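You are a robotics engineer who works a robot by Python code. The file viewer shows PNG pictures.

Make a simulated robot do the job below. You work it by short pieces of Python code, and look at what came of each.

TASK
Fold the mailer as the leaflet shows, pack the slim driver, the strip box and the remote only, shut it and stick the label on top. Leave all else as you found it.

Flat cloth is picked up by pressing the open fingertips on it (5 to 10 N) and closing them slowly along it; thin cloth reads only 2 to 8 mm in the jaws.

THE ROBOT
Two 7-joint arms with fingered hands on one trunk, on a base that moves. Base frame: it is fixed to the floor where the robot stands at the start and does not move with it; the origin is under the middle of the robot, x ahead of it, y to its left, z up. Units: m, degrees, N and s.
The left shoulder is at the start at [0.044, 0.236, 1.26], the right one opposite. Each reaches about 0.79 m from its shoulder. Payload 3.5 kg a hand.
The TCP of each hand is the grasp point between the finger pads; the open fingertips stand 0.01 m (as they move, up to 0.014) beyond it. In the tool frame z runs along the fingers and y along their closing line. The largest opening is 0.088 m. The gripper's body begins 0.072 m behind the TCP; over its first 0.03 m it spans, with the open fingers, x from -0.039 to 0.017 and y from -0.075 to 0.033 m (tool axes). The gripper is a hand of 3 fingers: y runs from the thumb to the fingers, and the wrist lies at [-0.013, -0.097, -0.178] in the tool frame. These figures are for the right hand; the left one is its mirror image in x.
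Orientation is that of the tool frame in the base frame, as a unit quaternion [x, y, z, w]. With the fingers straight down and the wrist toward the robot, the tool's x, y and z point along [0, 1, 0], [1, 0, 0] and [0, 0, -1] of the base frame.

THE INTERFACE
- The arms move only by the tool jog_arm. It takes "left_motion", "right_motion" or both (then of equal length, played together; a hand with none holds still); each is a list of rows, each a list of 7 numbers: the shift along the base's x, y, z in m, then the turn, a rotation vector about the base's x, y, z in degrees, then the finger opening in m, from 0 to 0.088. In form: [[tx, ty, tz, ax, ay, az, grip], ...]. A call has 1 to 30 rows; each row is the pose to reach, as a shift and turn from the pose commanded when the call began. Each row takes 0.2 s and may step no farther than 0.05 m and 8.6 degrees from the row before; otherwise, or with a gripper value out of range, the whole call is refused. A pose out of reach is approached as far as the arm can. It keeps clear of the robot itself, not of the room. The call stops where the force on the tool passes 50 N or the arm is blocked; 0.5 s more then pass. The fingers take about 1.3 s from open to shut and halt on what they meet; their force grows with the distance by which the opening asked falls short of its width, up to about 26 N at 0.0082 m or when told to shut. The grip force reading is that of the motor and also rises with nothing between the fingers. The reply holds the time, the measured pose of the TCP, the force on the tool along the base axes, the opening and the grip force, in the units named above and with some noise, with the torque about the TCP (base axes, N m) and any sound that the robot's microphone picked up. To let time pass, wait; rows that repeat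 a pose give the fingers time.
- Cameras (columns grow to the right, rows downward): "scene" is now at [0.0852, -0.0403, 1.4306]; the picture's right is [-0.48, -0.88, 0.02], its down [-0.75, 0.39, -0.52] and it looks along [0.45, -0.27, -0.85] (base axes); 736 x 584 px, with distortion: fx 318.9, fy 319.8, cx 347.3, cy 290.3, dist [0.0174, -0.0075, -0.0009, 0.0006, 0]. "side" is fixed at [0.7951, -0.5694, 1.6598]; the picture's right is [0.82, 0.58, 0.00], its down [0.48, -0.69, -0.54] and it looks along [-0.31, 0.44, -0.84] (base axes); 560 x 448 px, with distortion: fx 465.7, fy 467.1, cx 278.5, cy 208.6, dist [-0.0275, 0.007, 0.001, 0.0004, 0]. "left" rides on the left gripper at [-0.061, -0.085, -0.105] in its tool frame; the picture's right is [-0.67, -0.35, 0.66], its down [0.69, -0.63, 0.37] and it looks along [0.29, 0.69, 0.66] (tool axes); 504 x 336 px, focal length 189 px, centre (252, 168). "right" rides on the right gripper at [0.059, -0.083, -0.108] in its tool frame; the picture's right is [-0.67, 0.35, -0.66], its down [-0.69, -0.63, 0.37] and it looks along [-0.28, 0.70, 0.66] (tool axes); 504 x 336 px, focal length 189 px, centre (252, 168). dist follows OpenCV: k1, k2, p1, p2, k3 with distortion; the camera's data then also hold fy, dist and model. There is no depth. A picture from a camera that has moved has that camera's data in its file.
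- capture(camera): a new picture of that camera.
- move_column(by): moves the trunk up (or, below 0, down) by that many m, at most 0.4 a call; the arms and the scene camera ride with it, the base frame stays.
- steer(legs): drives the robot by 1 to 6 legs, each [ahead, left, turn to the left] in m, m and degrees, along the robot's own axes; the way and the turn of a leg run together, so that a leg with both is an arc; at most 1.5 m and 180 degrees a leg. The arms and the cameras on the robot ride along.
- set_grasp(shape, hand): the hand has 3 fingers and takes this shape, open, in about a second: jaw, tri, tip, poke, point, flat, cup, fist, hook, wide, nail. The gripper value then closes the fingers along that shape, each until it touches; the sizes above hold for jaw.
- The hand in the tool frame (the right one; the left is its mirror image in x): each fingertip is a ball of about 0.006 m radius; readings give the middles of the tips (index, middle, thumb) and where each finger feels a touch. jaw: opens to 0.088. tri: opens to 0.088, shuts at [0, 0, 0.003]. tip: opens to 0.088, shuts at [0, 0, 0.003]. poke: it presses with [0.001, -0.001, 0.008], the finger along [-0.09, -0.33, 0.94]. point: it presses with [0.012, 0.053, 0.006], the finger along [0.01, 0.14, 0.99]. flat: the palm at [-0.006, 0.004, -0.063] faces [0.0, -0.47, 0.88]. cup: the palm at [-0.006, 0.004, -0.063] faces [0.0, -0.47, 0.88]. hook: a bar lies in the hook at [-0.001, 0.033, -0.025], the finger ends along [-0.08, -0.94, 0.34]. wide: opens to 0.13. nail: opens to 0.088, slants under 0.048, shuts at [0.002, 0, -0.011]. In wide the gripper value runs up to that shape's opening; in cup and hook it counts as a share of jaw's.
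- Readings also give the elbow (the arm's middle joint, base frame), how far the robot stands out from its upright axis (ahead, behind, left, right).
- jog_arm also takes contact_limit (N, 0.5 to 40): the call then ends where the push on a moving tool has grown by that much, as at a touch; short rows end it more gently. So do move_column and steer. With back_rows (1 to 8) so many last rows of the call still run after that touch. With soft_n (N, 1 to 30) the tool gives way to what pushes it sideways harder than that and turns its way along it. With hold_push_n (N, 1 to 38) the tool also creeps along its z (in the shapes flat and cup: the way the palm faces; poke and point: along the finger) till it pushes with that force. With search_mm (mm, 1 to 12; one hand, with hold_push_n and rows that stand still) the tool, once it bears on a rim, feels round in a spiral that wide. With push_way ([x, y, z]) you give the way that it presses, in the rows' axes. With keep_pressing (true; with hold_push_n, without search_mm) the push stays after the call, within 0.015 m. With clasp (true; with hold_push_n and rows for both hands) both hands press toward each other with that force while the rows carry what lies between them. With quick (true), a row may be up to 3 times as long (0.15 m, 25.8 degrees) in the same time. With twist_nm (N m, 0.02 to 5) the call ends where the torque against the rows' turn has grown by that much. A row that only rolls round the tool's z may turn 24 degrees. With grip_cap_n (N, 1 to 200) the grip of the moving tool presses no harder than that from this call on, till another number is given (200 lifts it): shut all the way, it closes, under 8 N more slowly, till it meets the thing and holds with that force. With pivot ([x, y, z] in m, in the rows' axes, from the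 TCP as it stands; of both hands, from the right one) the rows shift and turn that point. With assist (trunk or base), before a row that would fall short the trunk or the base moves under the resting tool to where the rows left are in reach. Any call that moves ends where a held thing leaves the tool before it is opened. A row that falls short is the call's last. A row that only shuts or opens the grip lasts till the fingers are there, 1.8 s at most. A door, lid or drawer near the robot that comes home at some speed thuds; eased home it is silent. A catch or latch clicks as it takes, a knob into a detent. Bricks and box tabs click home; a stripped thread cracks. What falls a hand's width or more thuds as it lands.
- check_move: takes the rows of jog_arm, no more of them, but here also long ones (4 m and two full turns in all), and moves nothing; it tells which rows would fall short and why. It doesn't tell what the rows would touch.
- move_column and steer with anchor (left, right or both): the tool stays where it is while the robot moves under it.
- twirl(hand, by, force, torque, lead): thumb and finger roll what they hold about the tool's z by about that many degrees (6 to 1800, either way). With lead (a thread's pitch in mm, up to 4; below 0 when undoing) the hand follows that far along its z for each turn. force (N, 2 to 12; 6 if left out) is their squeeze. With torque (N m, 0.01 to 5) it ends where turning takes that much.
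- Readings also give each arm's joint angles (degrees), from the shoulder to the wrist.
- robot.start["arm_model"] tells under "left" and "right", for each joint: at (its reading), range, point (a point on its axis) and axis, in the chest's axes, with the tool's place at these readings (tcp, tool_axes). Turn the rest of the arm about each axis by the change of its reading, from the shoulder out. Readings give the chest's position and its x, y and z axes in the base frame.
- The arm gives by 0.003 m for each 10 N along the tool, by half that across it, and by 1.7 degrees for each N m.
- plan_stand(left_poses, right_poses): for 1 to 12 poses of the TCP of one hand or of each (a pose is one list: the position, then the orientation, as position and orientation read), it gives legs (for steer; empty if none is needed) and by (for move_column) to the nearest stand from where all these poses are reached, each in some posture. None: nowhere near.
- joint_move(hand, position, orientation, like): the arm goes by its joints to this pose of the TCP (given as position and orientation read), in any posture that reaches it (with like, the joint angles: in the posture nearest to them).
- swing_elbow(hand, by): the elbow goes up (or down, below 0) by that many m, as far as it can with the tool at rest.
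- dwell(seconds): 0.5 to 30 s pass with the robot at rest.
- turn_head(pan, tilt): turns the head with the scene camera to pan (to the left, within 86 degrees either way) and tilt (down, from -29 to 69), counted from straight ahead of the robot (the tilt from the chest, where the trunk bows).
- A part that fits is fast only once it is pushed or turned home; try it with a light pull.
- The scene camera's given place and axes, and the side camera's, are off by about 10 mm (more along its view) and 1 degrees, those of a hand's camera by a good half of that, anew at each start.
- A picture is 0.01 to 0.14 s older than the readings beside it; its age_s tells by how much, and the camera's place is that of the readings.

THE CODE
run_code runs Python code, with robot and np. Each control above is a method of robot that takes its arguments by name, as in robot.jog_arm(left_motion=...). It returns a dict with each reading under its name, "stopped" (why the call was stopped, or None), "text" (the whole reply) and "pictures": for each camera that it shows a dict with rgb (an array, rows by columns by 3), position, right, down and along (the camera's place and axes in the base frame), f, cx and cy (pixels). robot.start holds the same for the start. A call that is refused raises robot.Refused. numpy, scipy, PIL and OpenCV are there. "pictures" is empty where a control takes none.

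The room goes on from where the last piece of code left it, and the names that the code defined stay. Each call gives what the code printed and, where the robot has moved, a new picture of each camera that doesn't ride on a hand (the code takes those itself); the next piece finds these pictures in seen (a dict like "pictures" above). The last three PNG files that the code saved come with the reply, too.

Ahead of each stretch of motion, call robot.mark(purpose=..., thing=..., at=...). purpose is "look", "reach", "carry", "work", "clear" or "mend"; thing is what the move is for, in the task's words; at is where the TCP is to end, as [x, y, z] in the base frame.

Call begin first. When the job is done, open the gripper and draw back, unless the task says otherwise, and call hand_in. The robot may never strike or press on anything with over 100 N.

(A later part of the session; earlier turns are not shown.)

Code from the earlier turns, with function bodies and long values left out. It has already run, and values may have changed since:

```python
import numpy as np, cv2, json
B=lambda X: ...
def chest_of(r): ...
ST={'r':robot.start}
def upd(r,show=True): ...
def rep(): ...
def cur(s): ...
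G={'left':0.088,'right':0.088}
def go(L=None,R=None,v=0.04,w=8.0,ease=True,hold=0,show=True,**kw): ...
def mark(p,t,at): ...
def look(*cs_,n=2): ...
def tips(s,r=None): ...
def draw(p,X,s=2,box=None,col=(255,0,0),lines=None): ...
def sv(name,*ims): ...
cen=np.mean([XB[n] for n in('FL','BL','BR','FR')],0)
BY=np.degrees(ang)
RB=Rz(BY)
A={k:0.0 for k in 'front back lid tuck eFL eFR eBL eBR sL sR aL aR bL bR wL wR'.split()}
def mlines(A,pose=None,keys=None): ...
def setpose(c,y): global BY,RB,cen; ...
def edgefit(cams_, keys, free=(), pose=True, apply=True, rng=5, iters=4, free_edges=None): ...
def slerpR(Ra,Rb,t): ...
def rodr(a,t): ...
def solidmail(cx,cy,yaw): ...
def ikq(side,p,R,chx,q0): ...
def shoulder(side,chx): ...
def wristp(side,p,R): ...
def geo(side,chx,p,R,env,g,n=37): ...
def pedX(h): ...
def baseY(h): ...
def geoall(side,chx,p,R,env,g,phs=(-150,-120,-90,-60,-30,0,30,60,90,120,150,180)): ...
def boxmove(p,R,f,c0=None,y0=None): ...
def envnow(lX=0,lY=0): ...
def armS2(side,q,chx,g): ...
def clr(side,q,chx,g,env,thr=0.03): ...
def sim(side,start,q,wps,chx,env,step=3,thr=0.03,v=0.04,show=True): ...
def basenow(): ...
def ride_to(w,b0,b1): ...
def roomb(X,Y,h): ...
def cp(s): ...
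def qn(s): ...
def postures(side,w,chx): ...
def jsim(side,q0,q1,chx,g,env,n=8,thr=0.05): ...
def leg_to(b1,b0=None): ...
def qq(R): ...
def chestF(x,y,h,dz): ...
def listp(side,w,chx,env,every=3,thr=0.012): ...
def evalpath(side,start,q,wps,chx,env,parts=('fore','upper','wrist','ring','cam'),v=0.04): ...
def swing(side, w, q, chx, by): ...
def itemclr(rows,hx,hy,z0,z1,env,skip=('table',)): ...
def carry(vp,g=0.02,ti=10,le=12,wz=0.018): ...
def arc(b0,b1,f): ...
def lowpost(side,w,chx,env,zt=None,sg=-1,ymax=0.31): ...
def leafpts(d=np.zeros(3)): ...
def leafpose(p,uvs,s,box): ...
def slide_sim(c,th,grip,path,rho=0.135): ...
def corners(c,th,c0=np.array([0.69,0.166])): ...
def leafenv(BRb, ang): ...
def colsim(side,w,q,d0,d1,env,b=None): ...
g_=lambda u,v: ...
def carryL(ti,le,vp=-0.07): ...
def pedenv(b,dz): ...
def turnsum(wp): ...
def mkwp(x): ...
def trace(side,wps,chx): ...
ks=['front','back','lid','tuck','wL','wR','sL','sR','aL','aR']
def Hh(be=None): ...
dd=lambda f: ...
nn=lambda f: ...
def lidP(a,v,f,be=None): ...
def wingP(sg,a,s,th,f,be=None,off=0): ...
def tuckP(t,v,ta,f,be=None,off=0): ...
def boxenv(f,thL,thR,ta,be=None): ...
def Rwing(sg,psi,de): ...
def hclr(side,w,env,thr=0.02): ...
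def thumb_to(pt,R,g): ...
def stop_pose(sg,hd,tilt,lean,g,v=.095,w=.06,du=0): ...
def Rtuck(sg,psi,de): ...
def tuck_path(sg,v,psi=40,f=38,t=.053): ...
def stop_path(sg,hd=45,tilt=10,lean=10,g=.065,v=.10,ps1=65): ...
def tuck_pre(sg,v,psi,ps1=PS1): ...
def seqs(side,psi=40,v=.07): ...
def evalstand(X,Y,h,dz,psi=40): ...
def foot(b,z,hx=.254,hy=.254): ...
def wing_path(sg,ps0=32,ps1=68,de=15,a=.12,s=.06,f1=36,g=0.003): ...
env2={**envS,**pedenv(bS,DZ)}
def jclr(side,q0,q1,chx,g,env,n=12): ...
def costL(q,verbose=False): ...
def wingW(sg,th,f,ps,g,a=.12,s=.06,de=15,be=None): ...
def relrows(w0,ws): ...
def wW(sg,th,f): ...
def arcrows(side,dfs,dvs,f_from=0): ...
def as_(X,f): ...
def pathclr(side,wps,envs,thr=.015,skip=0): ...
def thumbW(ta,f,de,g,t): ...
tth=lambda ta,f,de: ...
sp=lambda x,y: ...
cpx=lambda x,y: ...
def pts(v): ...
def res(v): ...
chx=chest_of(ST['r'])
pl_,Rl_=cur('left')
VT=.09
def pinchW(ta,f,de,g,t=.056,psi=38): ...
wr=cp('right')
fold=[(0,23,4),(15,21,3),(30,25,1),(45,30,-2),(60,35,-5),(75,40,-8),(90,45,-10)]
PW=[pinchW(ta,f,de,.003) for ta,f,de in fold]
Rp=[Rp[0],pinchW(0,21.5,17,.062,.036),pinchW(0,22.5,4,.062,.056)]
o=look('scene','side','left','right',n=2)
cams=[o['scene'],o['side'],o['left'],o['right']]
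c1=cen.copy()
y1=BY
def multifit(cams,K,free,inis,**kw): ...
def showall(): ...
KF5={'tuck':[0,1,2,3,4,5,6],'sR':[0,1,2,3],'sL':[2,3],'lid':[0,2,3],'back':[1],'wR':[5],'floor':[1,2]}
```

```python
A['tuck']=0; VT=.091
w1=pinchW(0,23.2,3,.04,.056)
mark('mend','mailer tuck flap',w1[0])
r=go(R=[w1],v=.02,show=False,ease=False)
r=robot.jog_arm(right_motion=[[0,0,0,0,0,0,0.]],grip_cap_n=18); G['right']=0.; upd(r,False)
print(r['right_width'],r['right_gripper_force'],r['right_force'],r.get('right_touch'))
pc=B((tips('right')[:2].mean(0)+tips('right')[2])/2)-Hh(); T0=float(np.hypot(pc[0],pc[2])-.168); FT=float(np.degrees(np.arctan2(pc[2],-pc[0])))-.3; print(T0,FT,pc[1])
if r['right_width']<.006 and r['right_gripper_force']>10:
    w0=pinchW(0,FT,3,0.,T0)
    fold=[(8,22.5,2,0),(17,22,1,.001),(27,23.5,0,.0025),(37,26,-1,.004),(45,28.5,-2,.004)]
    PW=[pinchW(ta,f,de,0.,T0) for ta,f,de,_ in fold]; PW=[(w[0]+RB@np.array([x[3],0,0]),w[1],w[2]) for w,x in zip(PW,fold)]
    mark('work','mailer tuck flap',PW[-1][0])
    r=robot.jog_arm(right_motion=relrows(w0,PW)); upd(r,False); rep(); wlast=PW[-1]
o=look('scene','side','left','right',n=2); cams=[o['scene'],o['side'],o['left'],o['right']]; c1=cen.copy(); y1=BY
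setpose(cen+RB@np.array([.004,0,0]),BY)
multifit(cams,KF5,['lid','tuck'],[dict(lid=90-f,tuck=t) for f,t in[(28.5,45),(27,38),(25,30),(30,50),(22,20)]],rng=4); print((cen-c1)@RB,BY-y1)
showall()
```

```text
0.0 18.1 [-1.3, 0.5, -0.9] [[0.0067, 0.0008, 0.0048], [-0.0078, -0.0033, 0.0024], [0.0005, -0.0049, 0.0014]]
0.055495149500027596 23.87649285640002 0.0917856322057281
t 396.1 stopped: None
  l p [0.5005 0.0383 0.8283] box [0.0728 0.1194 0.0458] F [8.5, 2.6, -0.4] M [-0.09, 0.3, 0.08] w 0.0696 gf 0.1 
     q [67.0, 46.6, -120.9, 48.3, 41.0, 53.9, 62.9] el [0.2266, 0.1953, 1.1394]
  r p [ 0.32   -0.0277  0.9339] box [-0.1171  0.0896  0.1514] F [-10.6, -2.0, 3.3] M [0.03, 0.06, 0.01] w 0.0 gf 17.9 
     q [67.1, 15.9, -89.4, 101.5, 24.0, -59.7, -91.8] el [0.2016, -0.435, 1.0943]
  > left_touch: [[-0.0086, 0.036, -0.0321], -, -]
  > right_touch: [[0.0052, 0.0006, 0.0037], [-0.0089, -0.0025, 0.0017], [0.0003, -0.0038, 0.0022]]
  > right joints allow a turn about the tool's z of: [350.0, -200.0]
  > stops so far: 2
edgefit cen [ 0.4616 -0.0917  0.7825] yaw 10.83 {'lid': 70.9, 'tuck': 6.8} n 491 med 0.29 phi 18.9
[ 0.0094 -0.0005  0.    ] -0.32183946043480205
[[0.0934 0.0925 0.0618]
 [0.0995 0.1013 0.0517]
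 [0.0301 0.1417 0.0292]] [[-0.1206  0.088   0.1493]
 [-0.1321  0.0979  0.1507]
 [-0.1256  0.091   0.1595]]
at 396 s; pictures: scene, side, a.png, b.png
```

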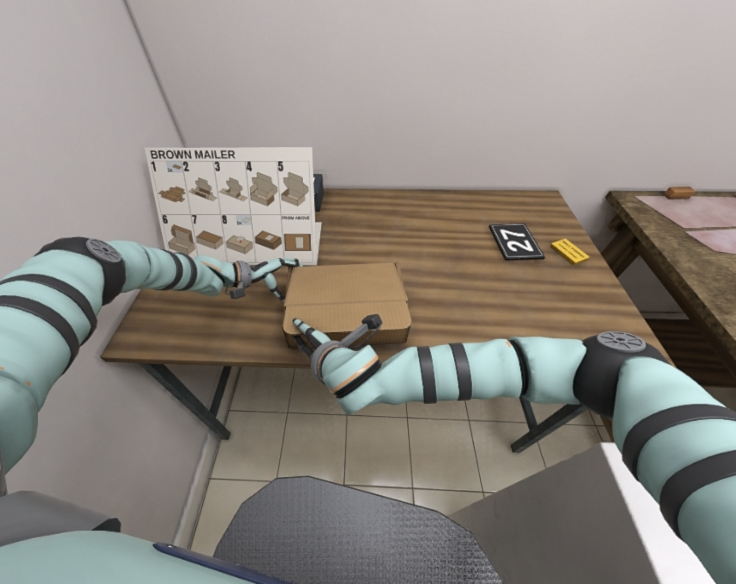

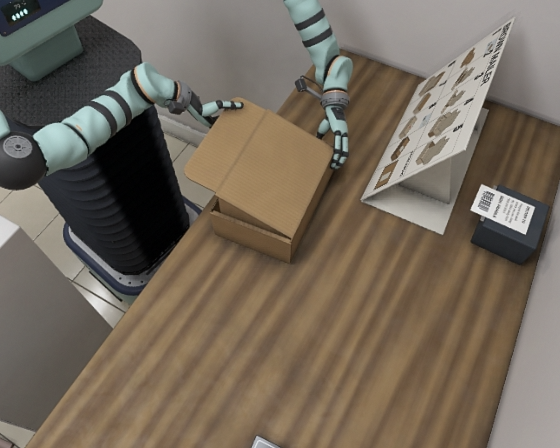

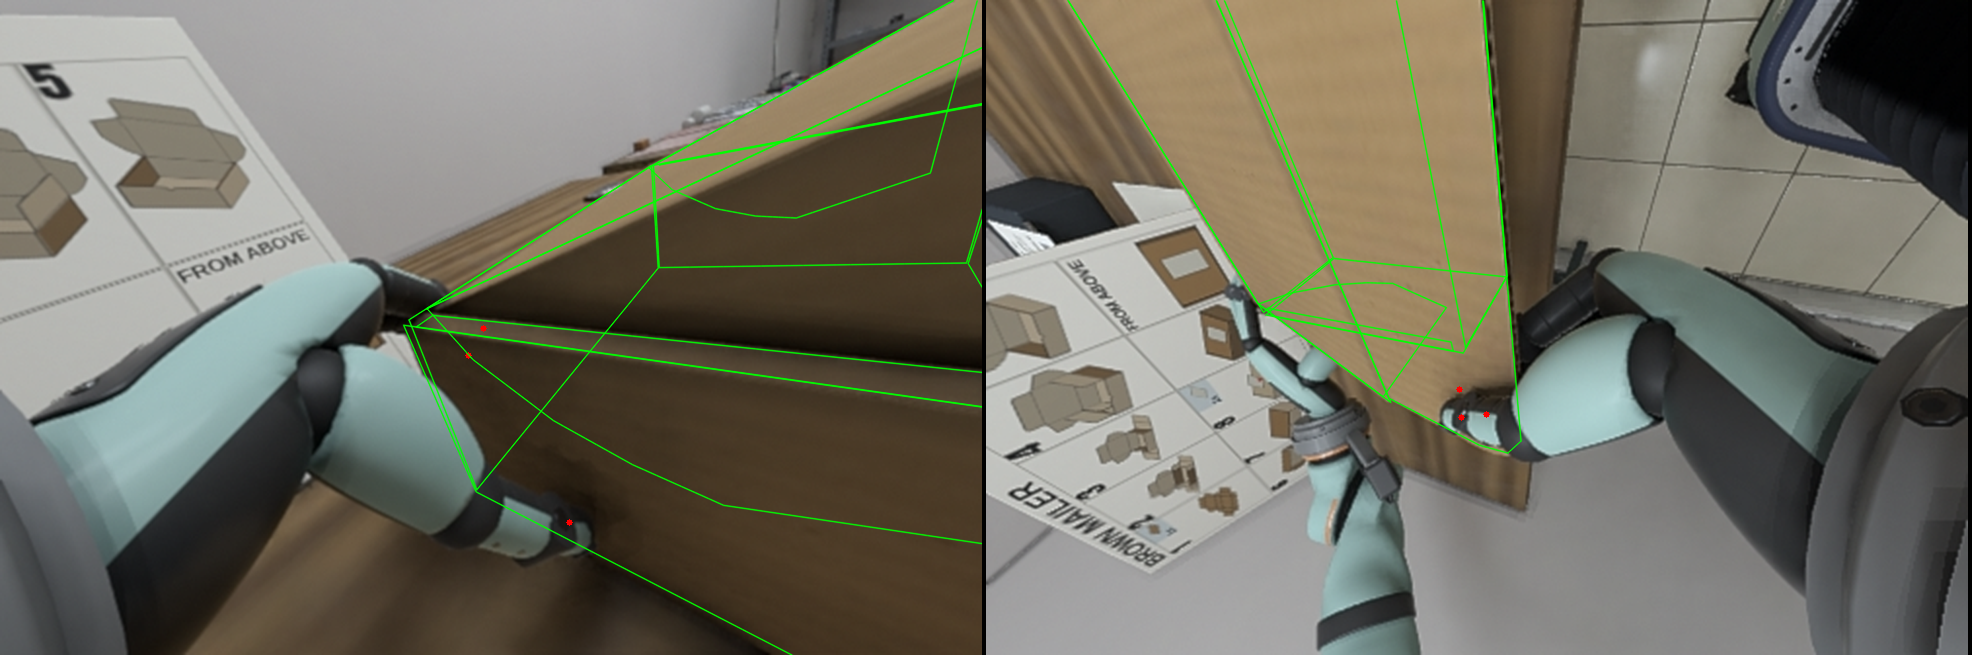

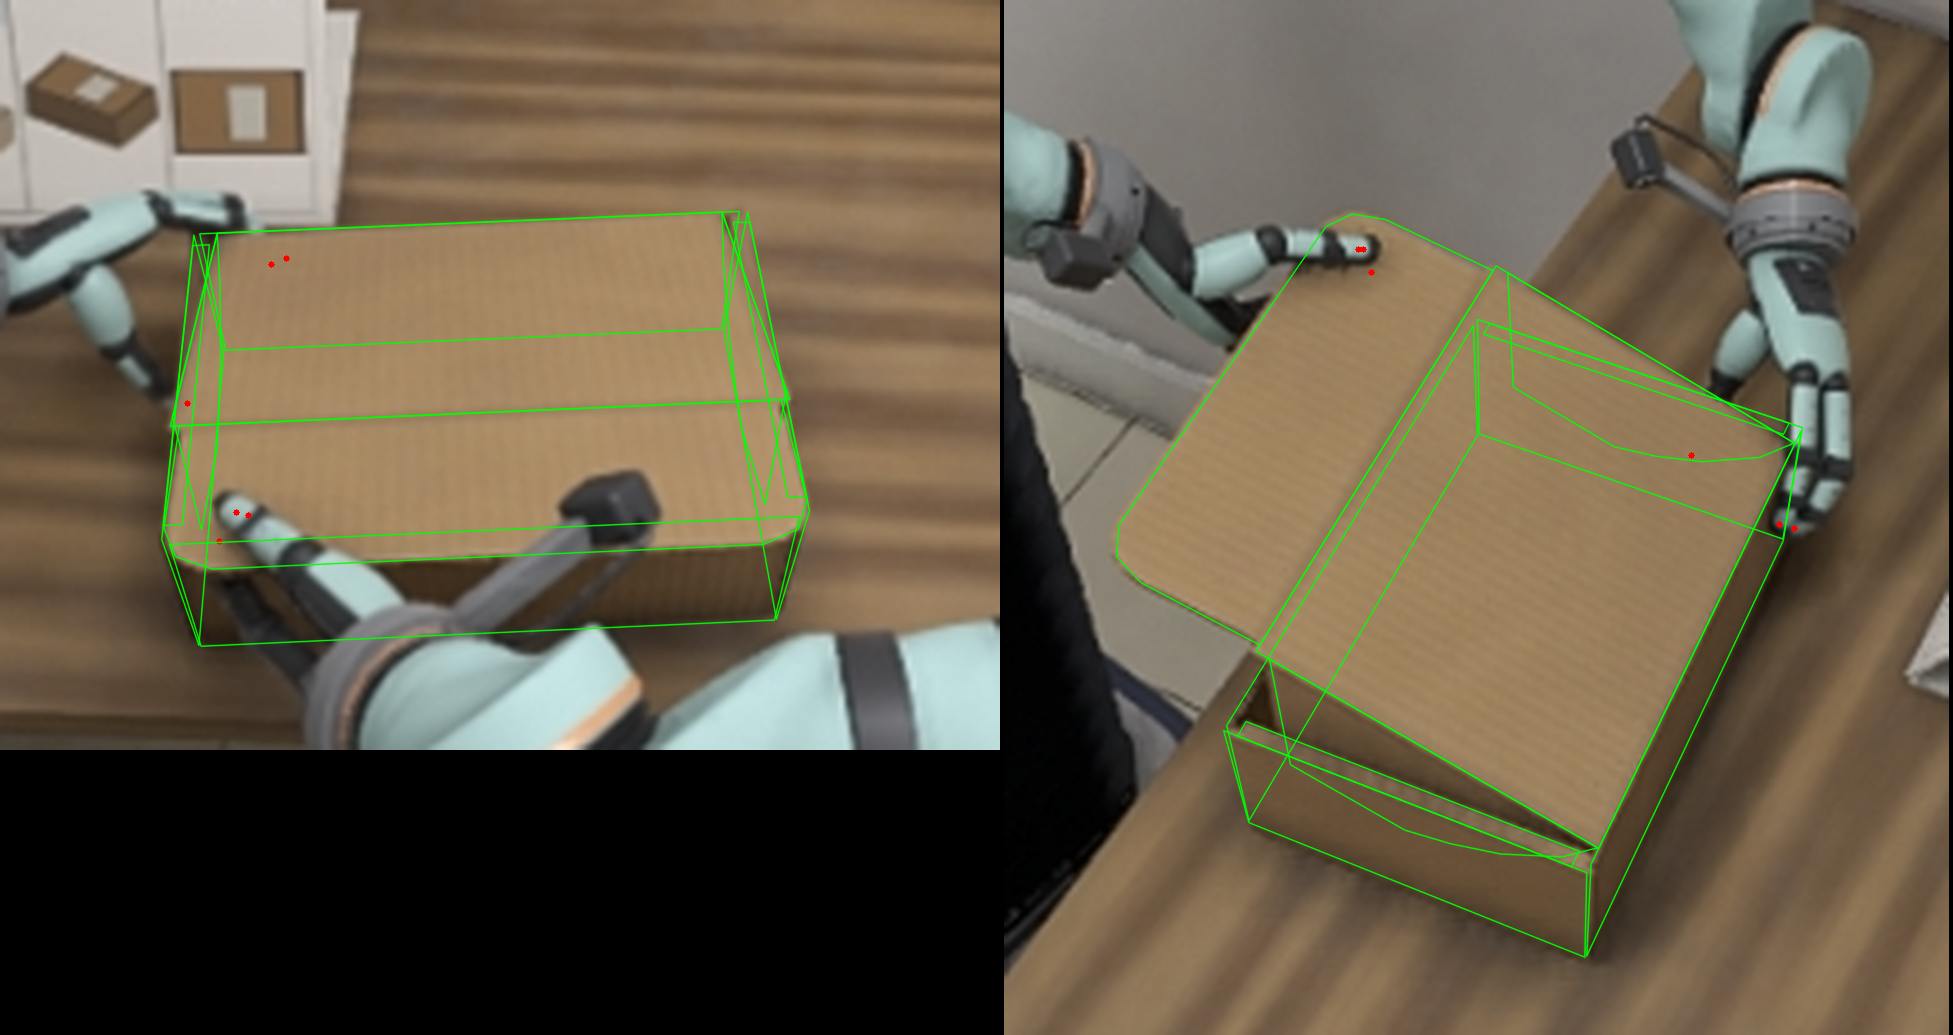

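```python
cL,yL=cen.copy(),BY; setpose(c1,y1); FR=(c1.copy(),y1); A['back']=90
fold=[(45,27.5,-9,.004),(45,27.5,-16,.004),(46,28,-20,.004),(52,31,-19,.005),(60,34.5,-17,.006)]
def PWs(fold): return [(lambda w:(w[0]+RB@np.array([x[3],0,0]),w[1],0.))(pinchW(x[0],x[1],x[2],0.,T0)) for x in fold]
PW=PWs(fold)
for x,w in zip(fold,PW): print(x,B(w[0]).round(3),{k:v for k,v in hclr('right',(w[0],w[1],.003),{**boxenv(x[1],89,89,x[0]),**env2},.02).items() if 'tuck' not in k})
print(evalpath('right',cp('right'),qn('right'),PW,chest_of(ST['r']),env2)[1:])
mark('work','mailer tuck flap',PW[-1][0])
r=robot.jog_arm(right_motion=relrows(wlast,PW)); upd(r,False); rep(); wlast=PW[-1]
o=look('scene','side','left','right',n=2); cams=[o['scene'],o['side'],o['left'],o['right']]
setpose(cen+RB@np.array([.006,0,0]),BY)
multifit(cams,KF5,['lid','tuck'],[dict(lid=90-f,tuck=t) for f,t in[(34.5,60),(33,55),(32,48),(36,66),(30,40),(22,10)]],rng=4); print((cen-c1)@RB,BY-y1)
showall()
```

```text
(45, 27.5, -9, 0.004) [-0.113  0.089  0.149] {}
(45, 27.5, -16, 0.004) [-0.113  0.089  0.149] {}
(46, 28, -20, 0.004) [-0.112  0.089  0.15 ] {}
(52, 31, -19, 0.005) [-0.105  0.089  0.154] {}
(60, 34.5, -17, 0.006) [-0.097  0.089  0.159] {}
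(array([ 61.8931,  14.3598, -89.9711,  96.085 ,   1.2402, -57.6465, -89.2014]), {'jm': 37, 'miss': 0.0, 'clr': (38, 'ped1:wrist'), 'dq': 11, 'ez': (1.06, 1.08)})
t 397.6 stopped: None
  l p [0.5013 0.0393 0.8291] box [0.0737 0.1202 0.0466] F [11.7, 2.3, 1.9] M [-0.07, 0.31, 0.18] w 0.0701 gf 0.1 
     q [67.1, 46.6, -120.9, 48.3, 41.2, 53.8, 63.0] el [0.2266, 0.1953, 1.1394]
  r p [ 0.3358 -0.0244  0.9409] box [-0.101   0.0897  0.1584] F [-10.8, -3.1, 3.9] M [0.05, 0.02, 0.05] w 0.0 gf 17.8 
     q [61.4, 14.3, -90.1, 96.9, 0.8, -58.6, -89.2] el [0.1841, -0.4319, 1.065]
  > left_touch: [[-0.0093, 0.0358, -0.0305], -, -]
  > right_touch: [[0.0046, -0.0018, 0.0033], [-0.0083, -0.0036, 0.0019], [-0.0006, -0.0058, 0.0023]]
  > right joints allow a turn about the tool's z of: [160.0, -120.0]
  > stops so far: 2
edgefit cen [ 0.4609 -0.0917  0.7825] yaw 10.86 {'lid': 60.8, 'tuck': 36.8} n 404 med 0.25 phi 29.2
[ 0.0088 -0.0005  0.    ] -0.29802053835095776
[[0.0927 0.0931 0.0612]
 [0.1013 0.1022 0.0525]
 [0.0318 0.1423 0.03  ]] [[-0.1043  0.0875  0.1593]
 [-0.1138  0.0971  0.1555]
 [-0.1111  0.0917  0.1675]]
at 398 s; pictures: scene, side, a.png, b.png
```

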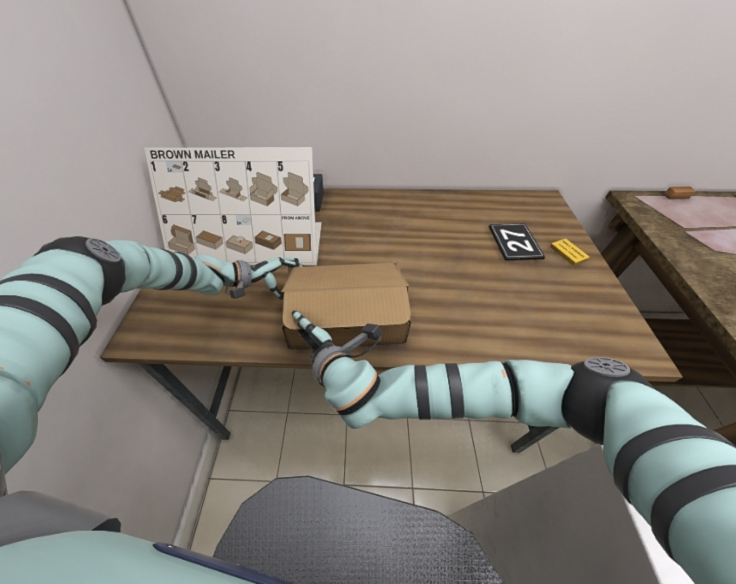

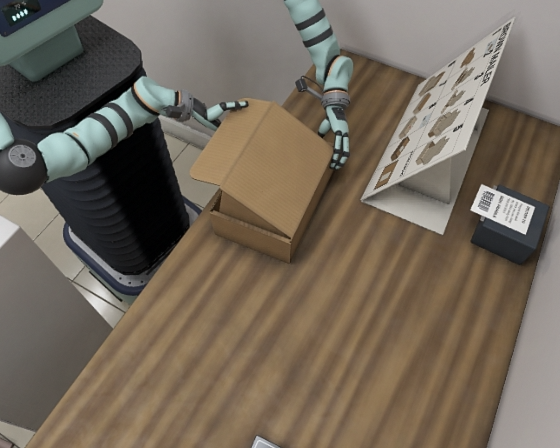

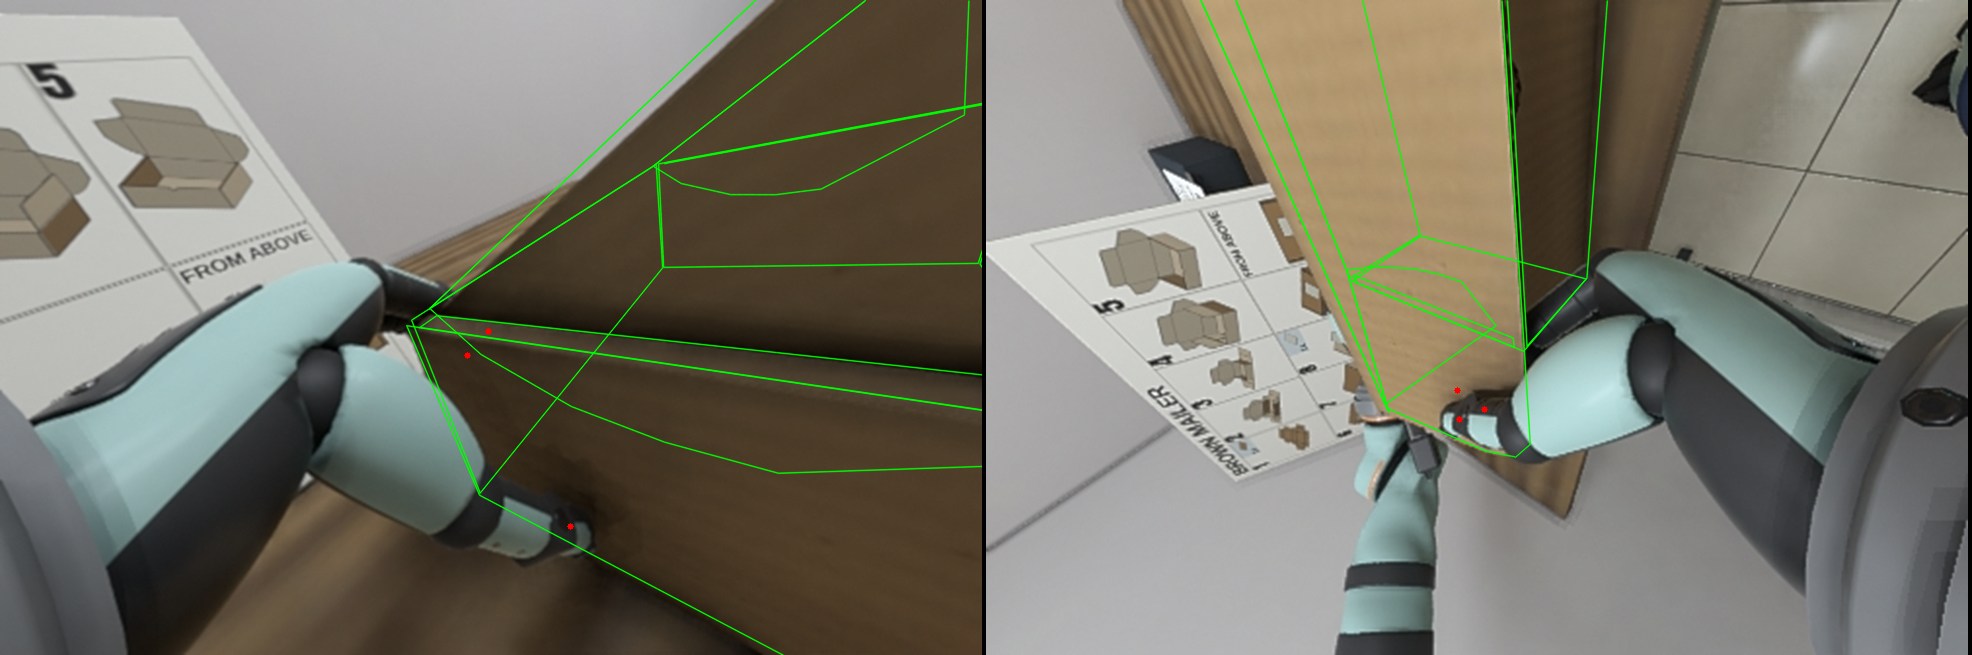

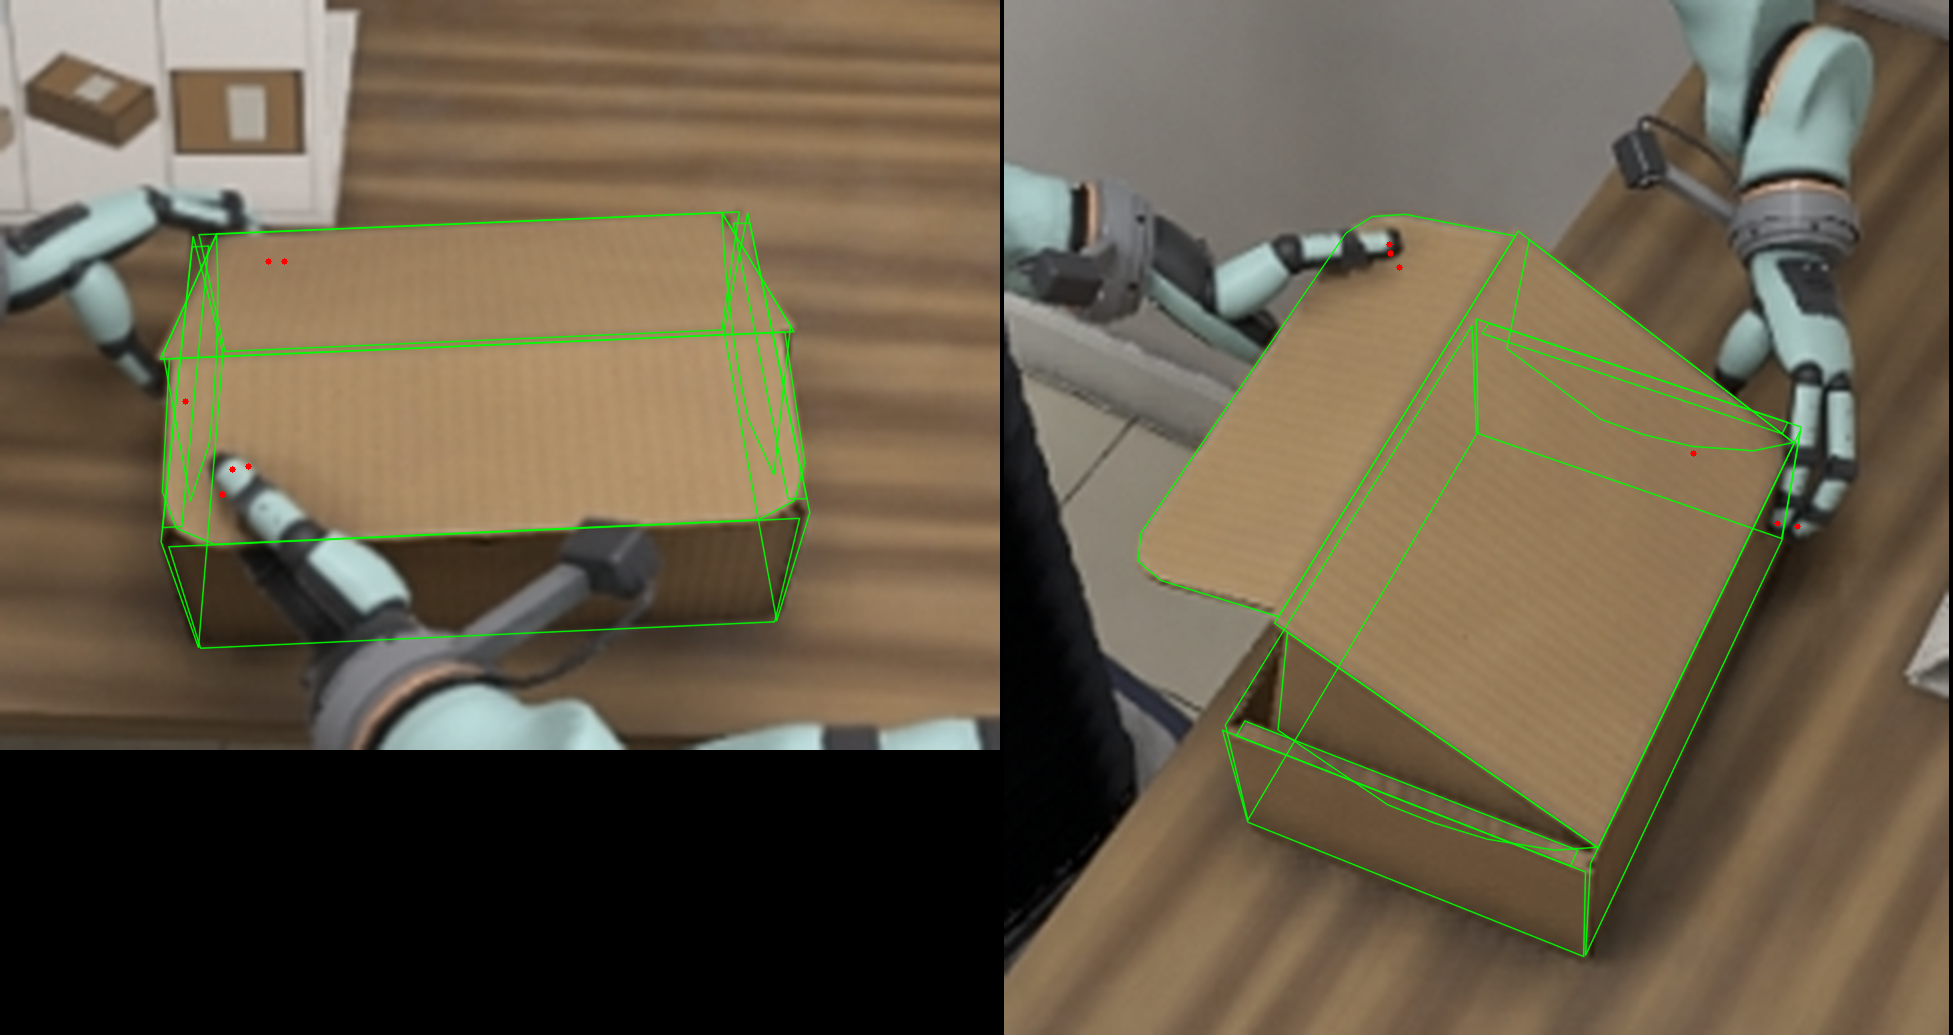

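```python
chx=chest_of(ST['r']); T0=.052; VT=.0915
wc=cp('right'); print('cmd',B(wc[0]).round(4),'model',B(pinchW(36.8,29.2,-17,0,T0)[0]).round(4),'last',B(wlast[0]).round(4))
fold=[(45,32,-17,.0025),(56,35.5,-18,.001),(67,39,-20,0),(77,42.3,-21,-.001),(84,44.5,-22,-.0015),(86,45,-22,-.0015)]
PW=PWs(fold)
for x,w in zip(fold,PW): print(x,B(w[0]).round(3),{k:v for k,v in hclr('right',(w[0],w[1],.003),{**boxenv(x[1],89,89,x[0]),**env2},.02).items() if 'tuck' not in k or v<0})
print(evalpath('right',wc,qn('right'),PW,chx,env2)[1:])
c1=cen.copy(); y1=BY
mark('work','mailer tuck flap',PW[-1][0])
r=robot.jog_arm(right_motion=relrows(wlast,PW)); upd(r,False); rep(); wlast=PW[-1]
o=look('scene','side','left','right',n=2); cams=[o['scene'],o['side'],o['left'],o['right']]
setpose(cen+RB@np.array([-.002,0,0]),BY)
multifit(cams,KF5,['lid','tuck'],[dict(lid=90-f,tuck=t) for f,t in[(45,86),(44,82),(43,77),(46,90),(42,72),(44,88)]],rng=4); print((cen-c1)@RB,BY-y1)
showall()
```

```text
cmd [-0.1076  0.0906  0.1581] model [-0.1126  0.0897  0.1631] last [-0.1065  0.0891  0.1592]
(45, 32, -17, 0.0025) [-0.105  0.09   0.165] {'tuck:idxT': -1}
(56, 35.5, -18, 0.001) [-0.099  0.09   0.167] {'tuck:idxT': -1, 'tuck:midT': -1}
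(67, 39, -20, 0) [-0.091  0.09   0.169] {'tuck:idxT': -1, 'tuck:midT': -2}
(77, 42.3, -21, -0.001) [-0.083  0.09   0.171] {'tuck:idxT': -1, 'tuck:midT': -3}
(84, 44.5, -22, -0.0015) [-0.076  0.09   0.172] {'tuck:idxT': -2, 'tuck:midT': -4}
(86, 45, -22, -0.0015) [-0.075  0.09   0.172] {'tuck:idxT': -2, 'tuck:midT': -4}
(array([ 63.4321,  12.7691, -88.931 ,  89.7976,  -4.7157, -53.3783, -88.2641]), {'jm': 35, 'miss': 0.0, 'clr': (64, 'ped1:wrist'), 'dq': 4, 'ez': (1.07, 1.07)})
t 399.6 stopped: None
  l p [0.5009 0.0391 0.8292] box [0.0639 0.121  0.0467] F [8.1, 1.5, 3.7] M [-0.06, 0.11, 0.15] w 0.0701 gf 0.0 
     q [67.0, 46.9, -120.5, 48.8, 41.4, 53.6, 62.3] el [0.2253, 0.1956, 1.1416]
  r p [ 0.3685 -0.0173  0.9536] box [-0.0767  0.0905  0.1711] F [-5.6, 0.0, 2.0] M [0.05, -0.08, 0.03] w 0.0 gf 18.1 
     q [63.4, 12.6, -89.0, 90.0, -4.8, -53.7, -88.4] el [0.1935, -0.4243, 1.0729]
  > left_touch: [[-0.0082, 0.037, 0.0037], -, -]
  > right_touch: [[0.0024, -0.0025, 0.002], [-0.0097, 0.0009, 0.0022], [-0.0009, -0.0045, 0.0031]]
  > right joints allow a turn about the tool's z of: [130.0, -100.0]
  > stops so far: 2
edgefit cen [ 0.4572 -0.0912  0.7825] yaw 10.41 {'lid': 46.2, 'tuck': 82.0} n 367 med 0.26 phi 43.8
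[-0.0035  0.0012  0.    ] -0.44924911633422226
[[0.0937 0.0933 0.0604]
 [0.1034 0.1015 0.0529]
 [0.0338 0.1412 0.0299]] [[-0.0683  0.0873  0.1714]
 [-0.0754  0.0973  0.166 ]
 [-0.0764  0.0912  0.1783]]
at 400 s; pictures: scene, side, a.png, b.png
```

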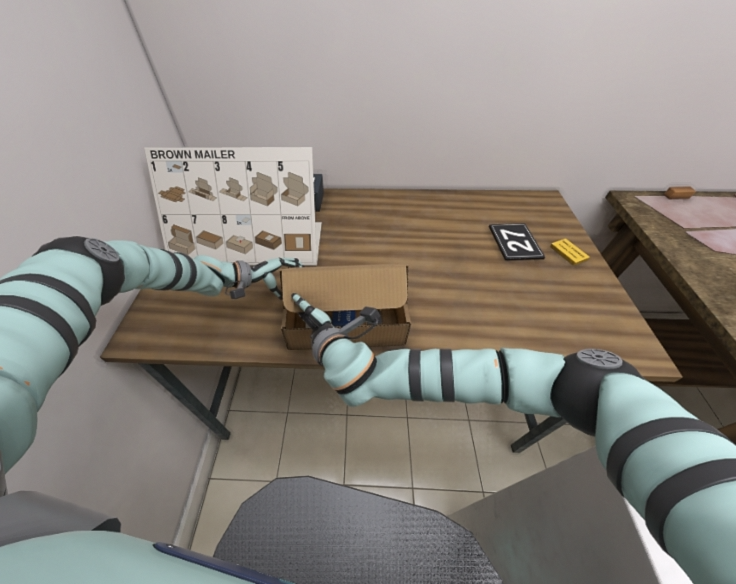

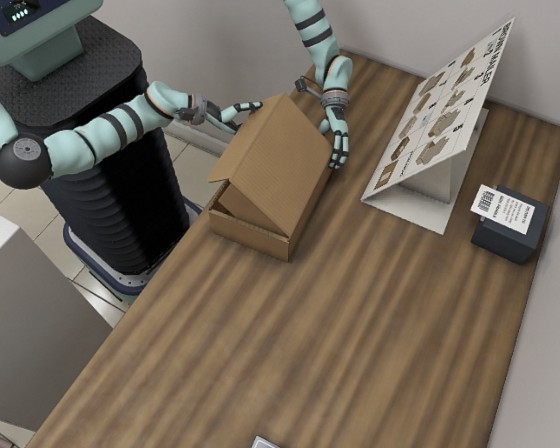

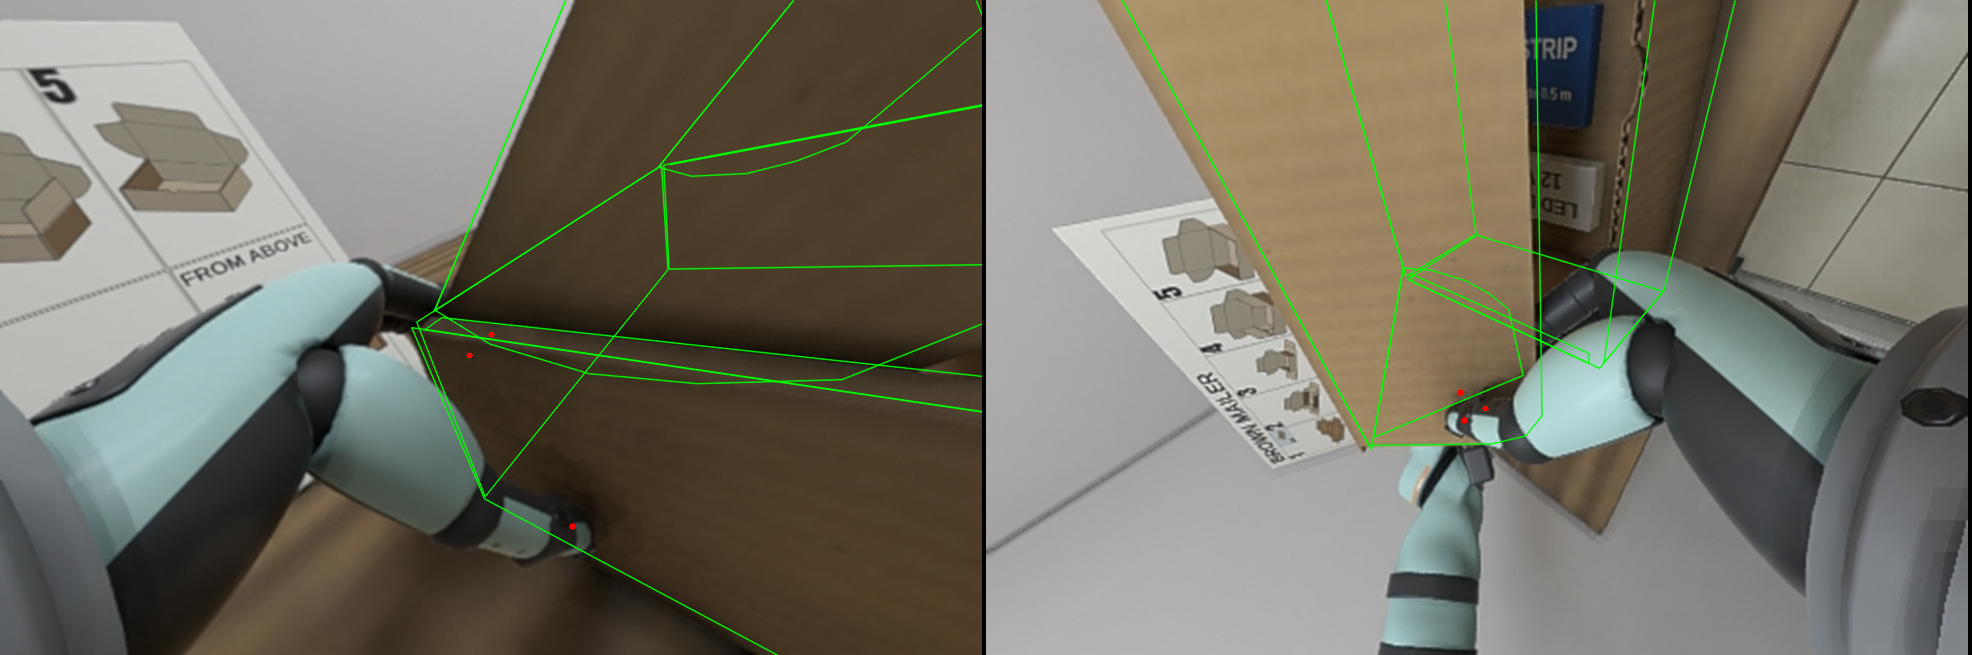

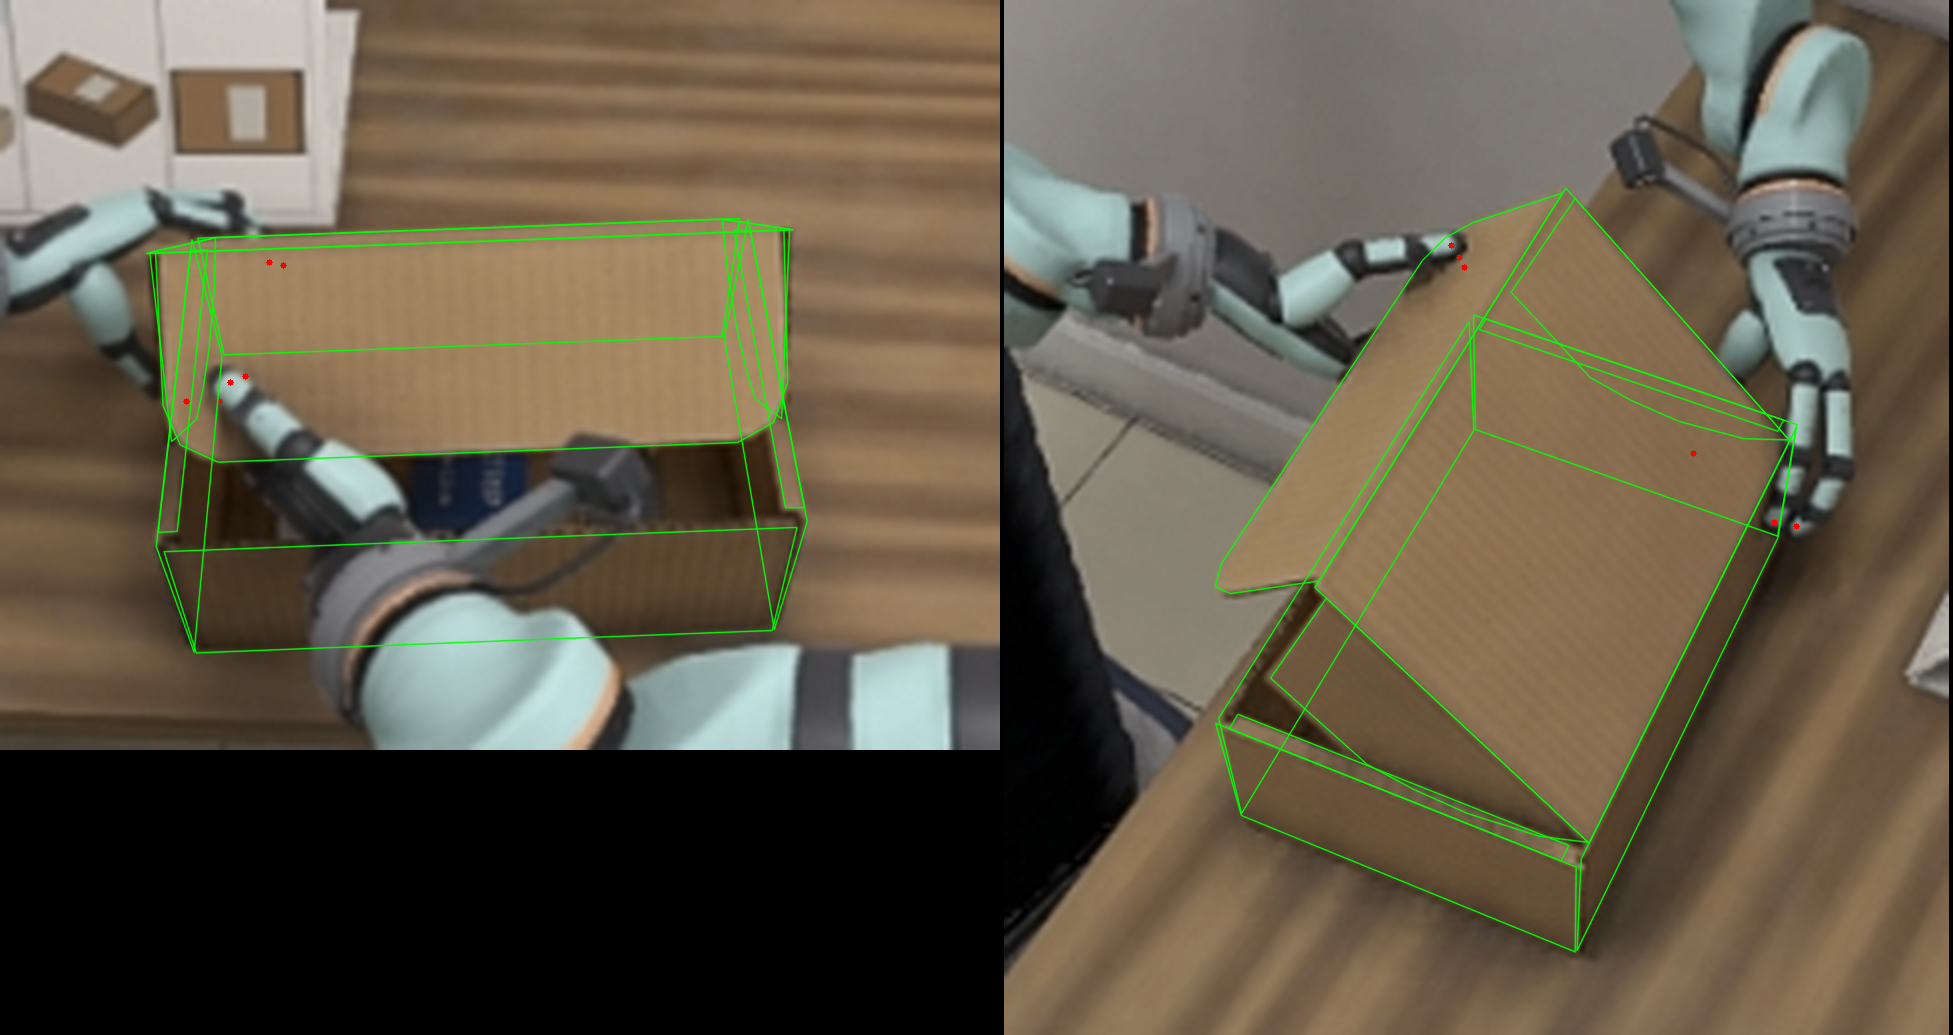

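```python
KF6={'tuck':[0,1,2,3,4,5,6],'sR':[0,1,2,3],'lid':[0,2,3],'back':[1],'wR':[5],'floor':[1,2],'front':[1]}
multifit(cams,KF6,['lid','tuck','back','front'],[dict(front=f,back=b,lid=180-b-43.8) for f in(90,92,94) for b in(90,91.5)],rng=3); print((cen-c1)@RB,BY-y1)
sv('a.png',draw(o['right'],tips('right'),5,(190,0,420,240),lines=mlines(A,keys=['front','tuck','lid'])),draw(o['right'],None,5,(250,0,380,240)))
sv('b.png',draw(o['scene'],None,9,(270,255,425,360),lines=mlines(A,keys=['front','tuck','sR','sL'])))
sv('c.png',draw(o['side'],None,9,(195,140,315,270),lines=mlines(A,keys=['front','tuck','sR','back','wR'])))
th=B(tips('right')[2])-Hh()-.168*dd(180-A['back']-A['lid']); dr=180-A['back']-A['lid']-A['tuck']; print('thumb t,off',th@dd(dr),-th@nn(dr))
```

```text
edgefit cen [ 0.4578 -0.091   0.7825] yaw 10.47 {'lid': 45.6, 'tuck': 82.1, 'back': 90.5, 'front': 92.3} n 395 med 0.25 phi 43.8
[-0.0029  0.0013  0.    ] -0.38548583375931855
thumb t,off 0.049464924099506785 0.006471983883444801
at 400 s; pictures: a.png, b.png, c.png
```

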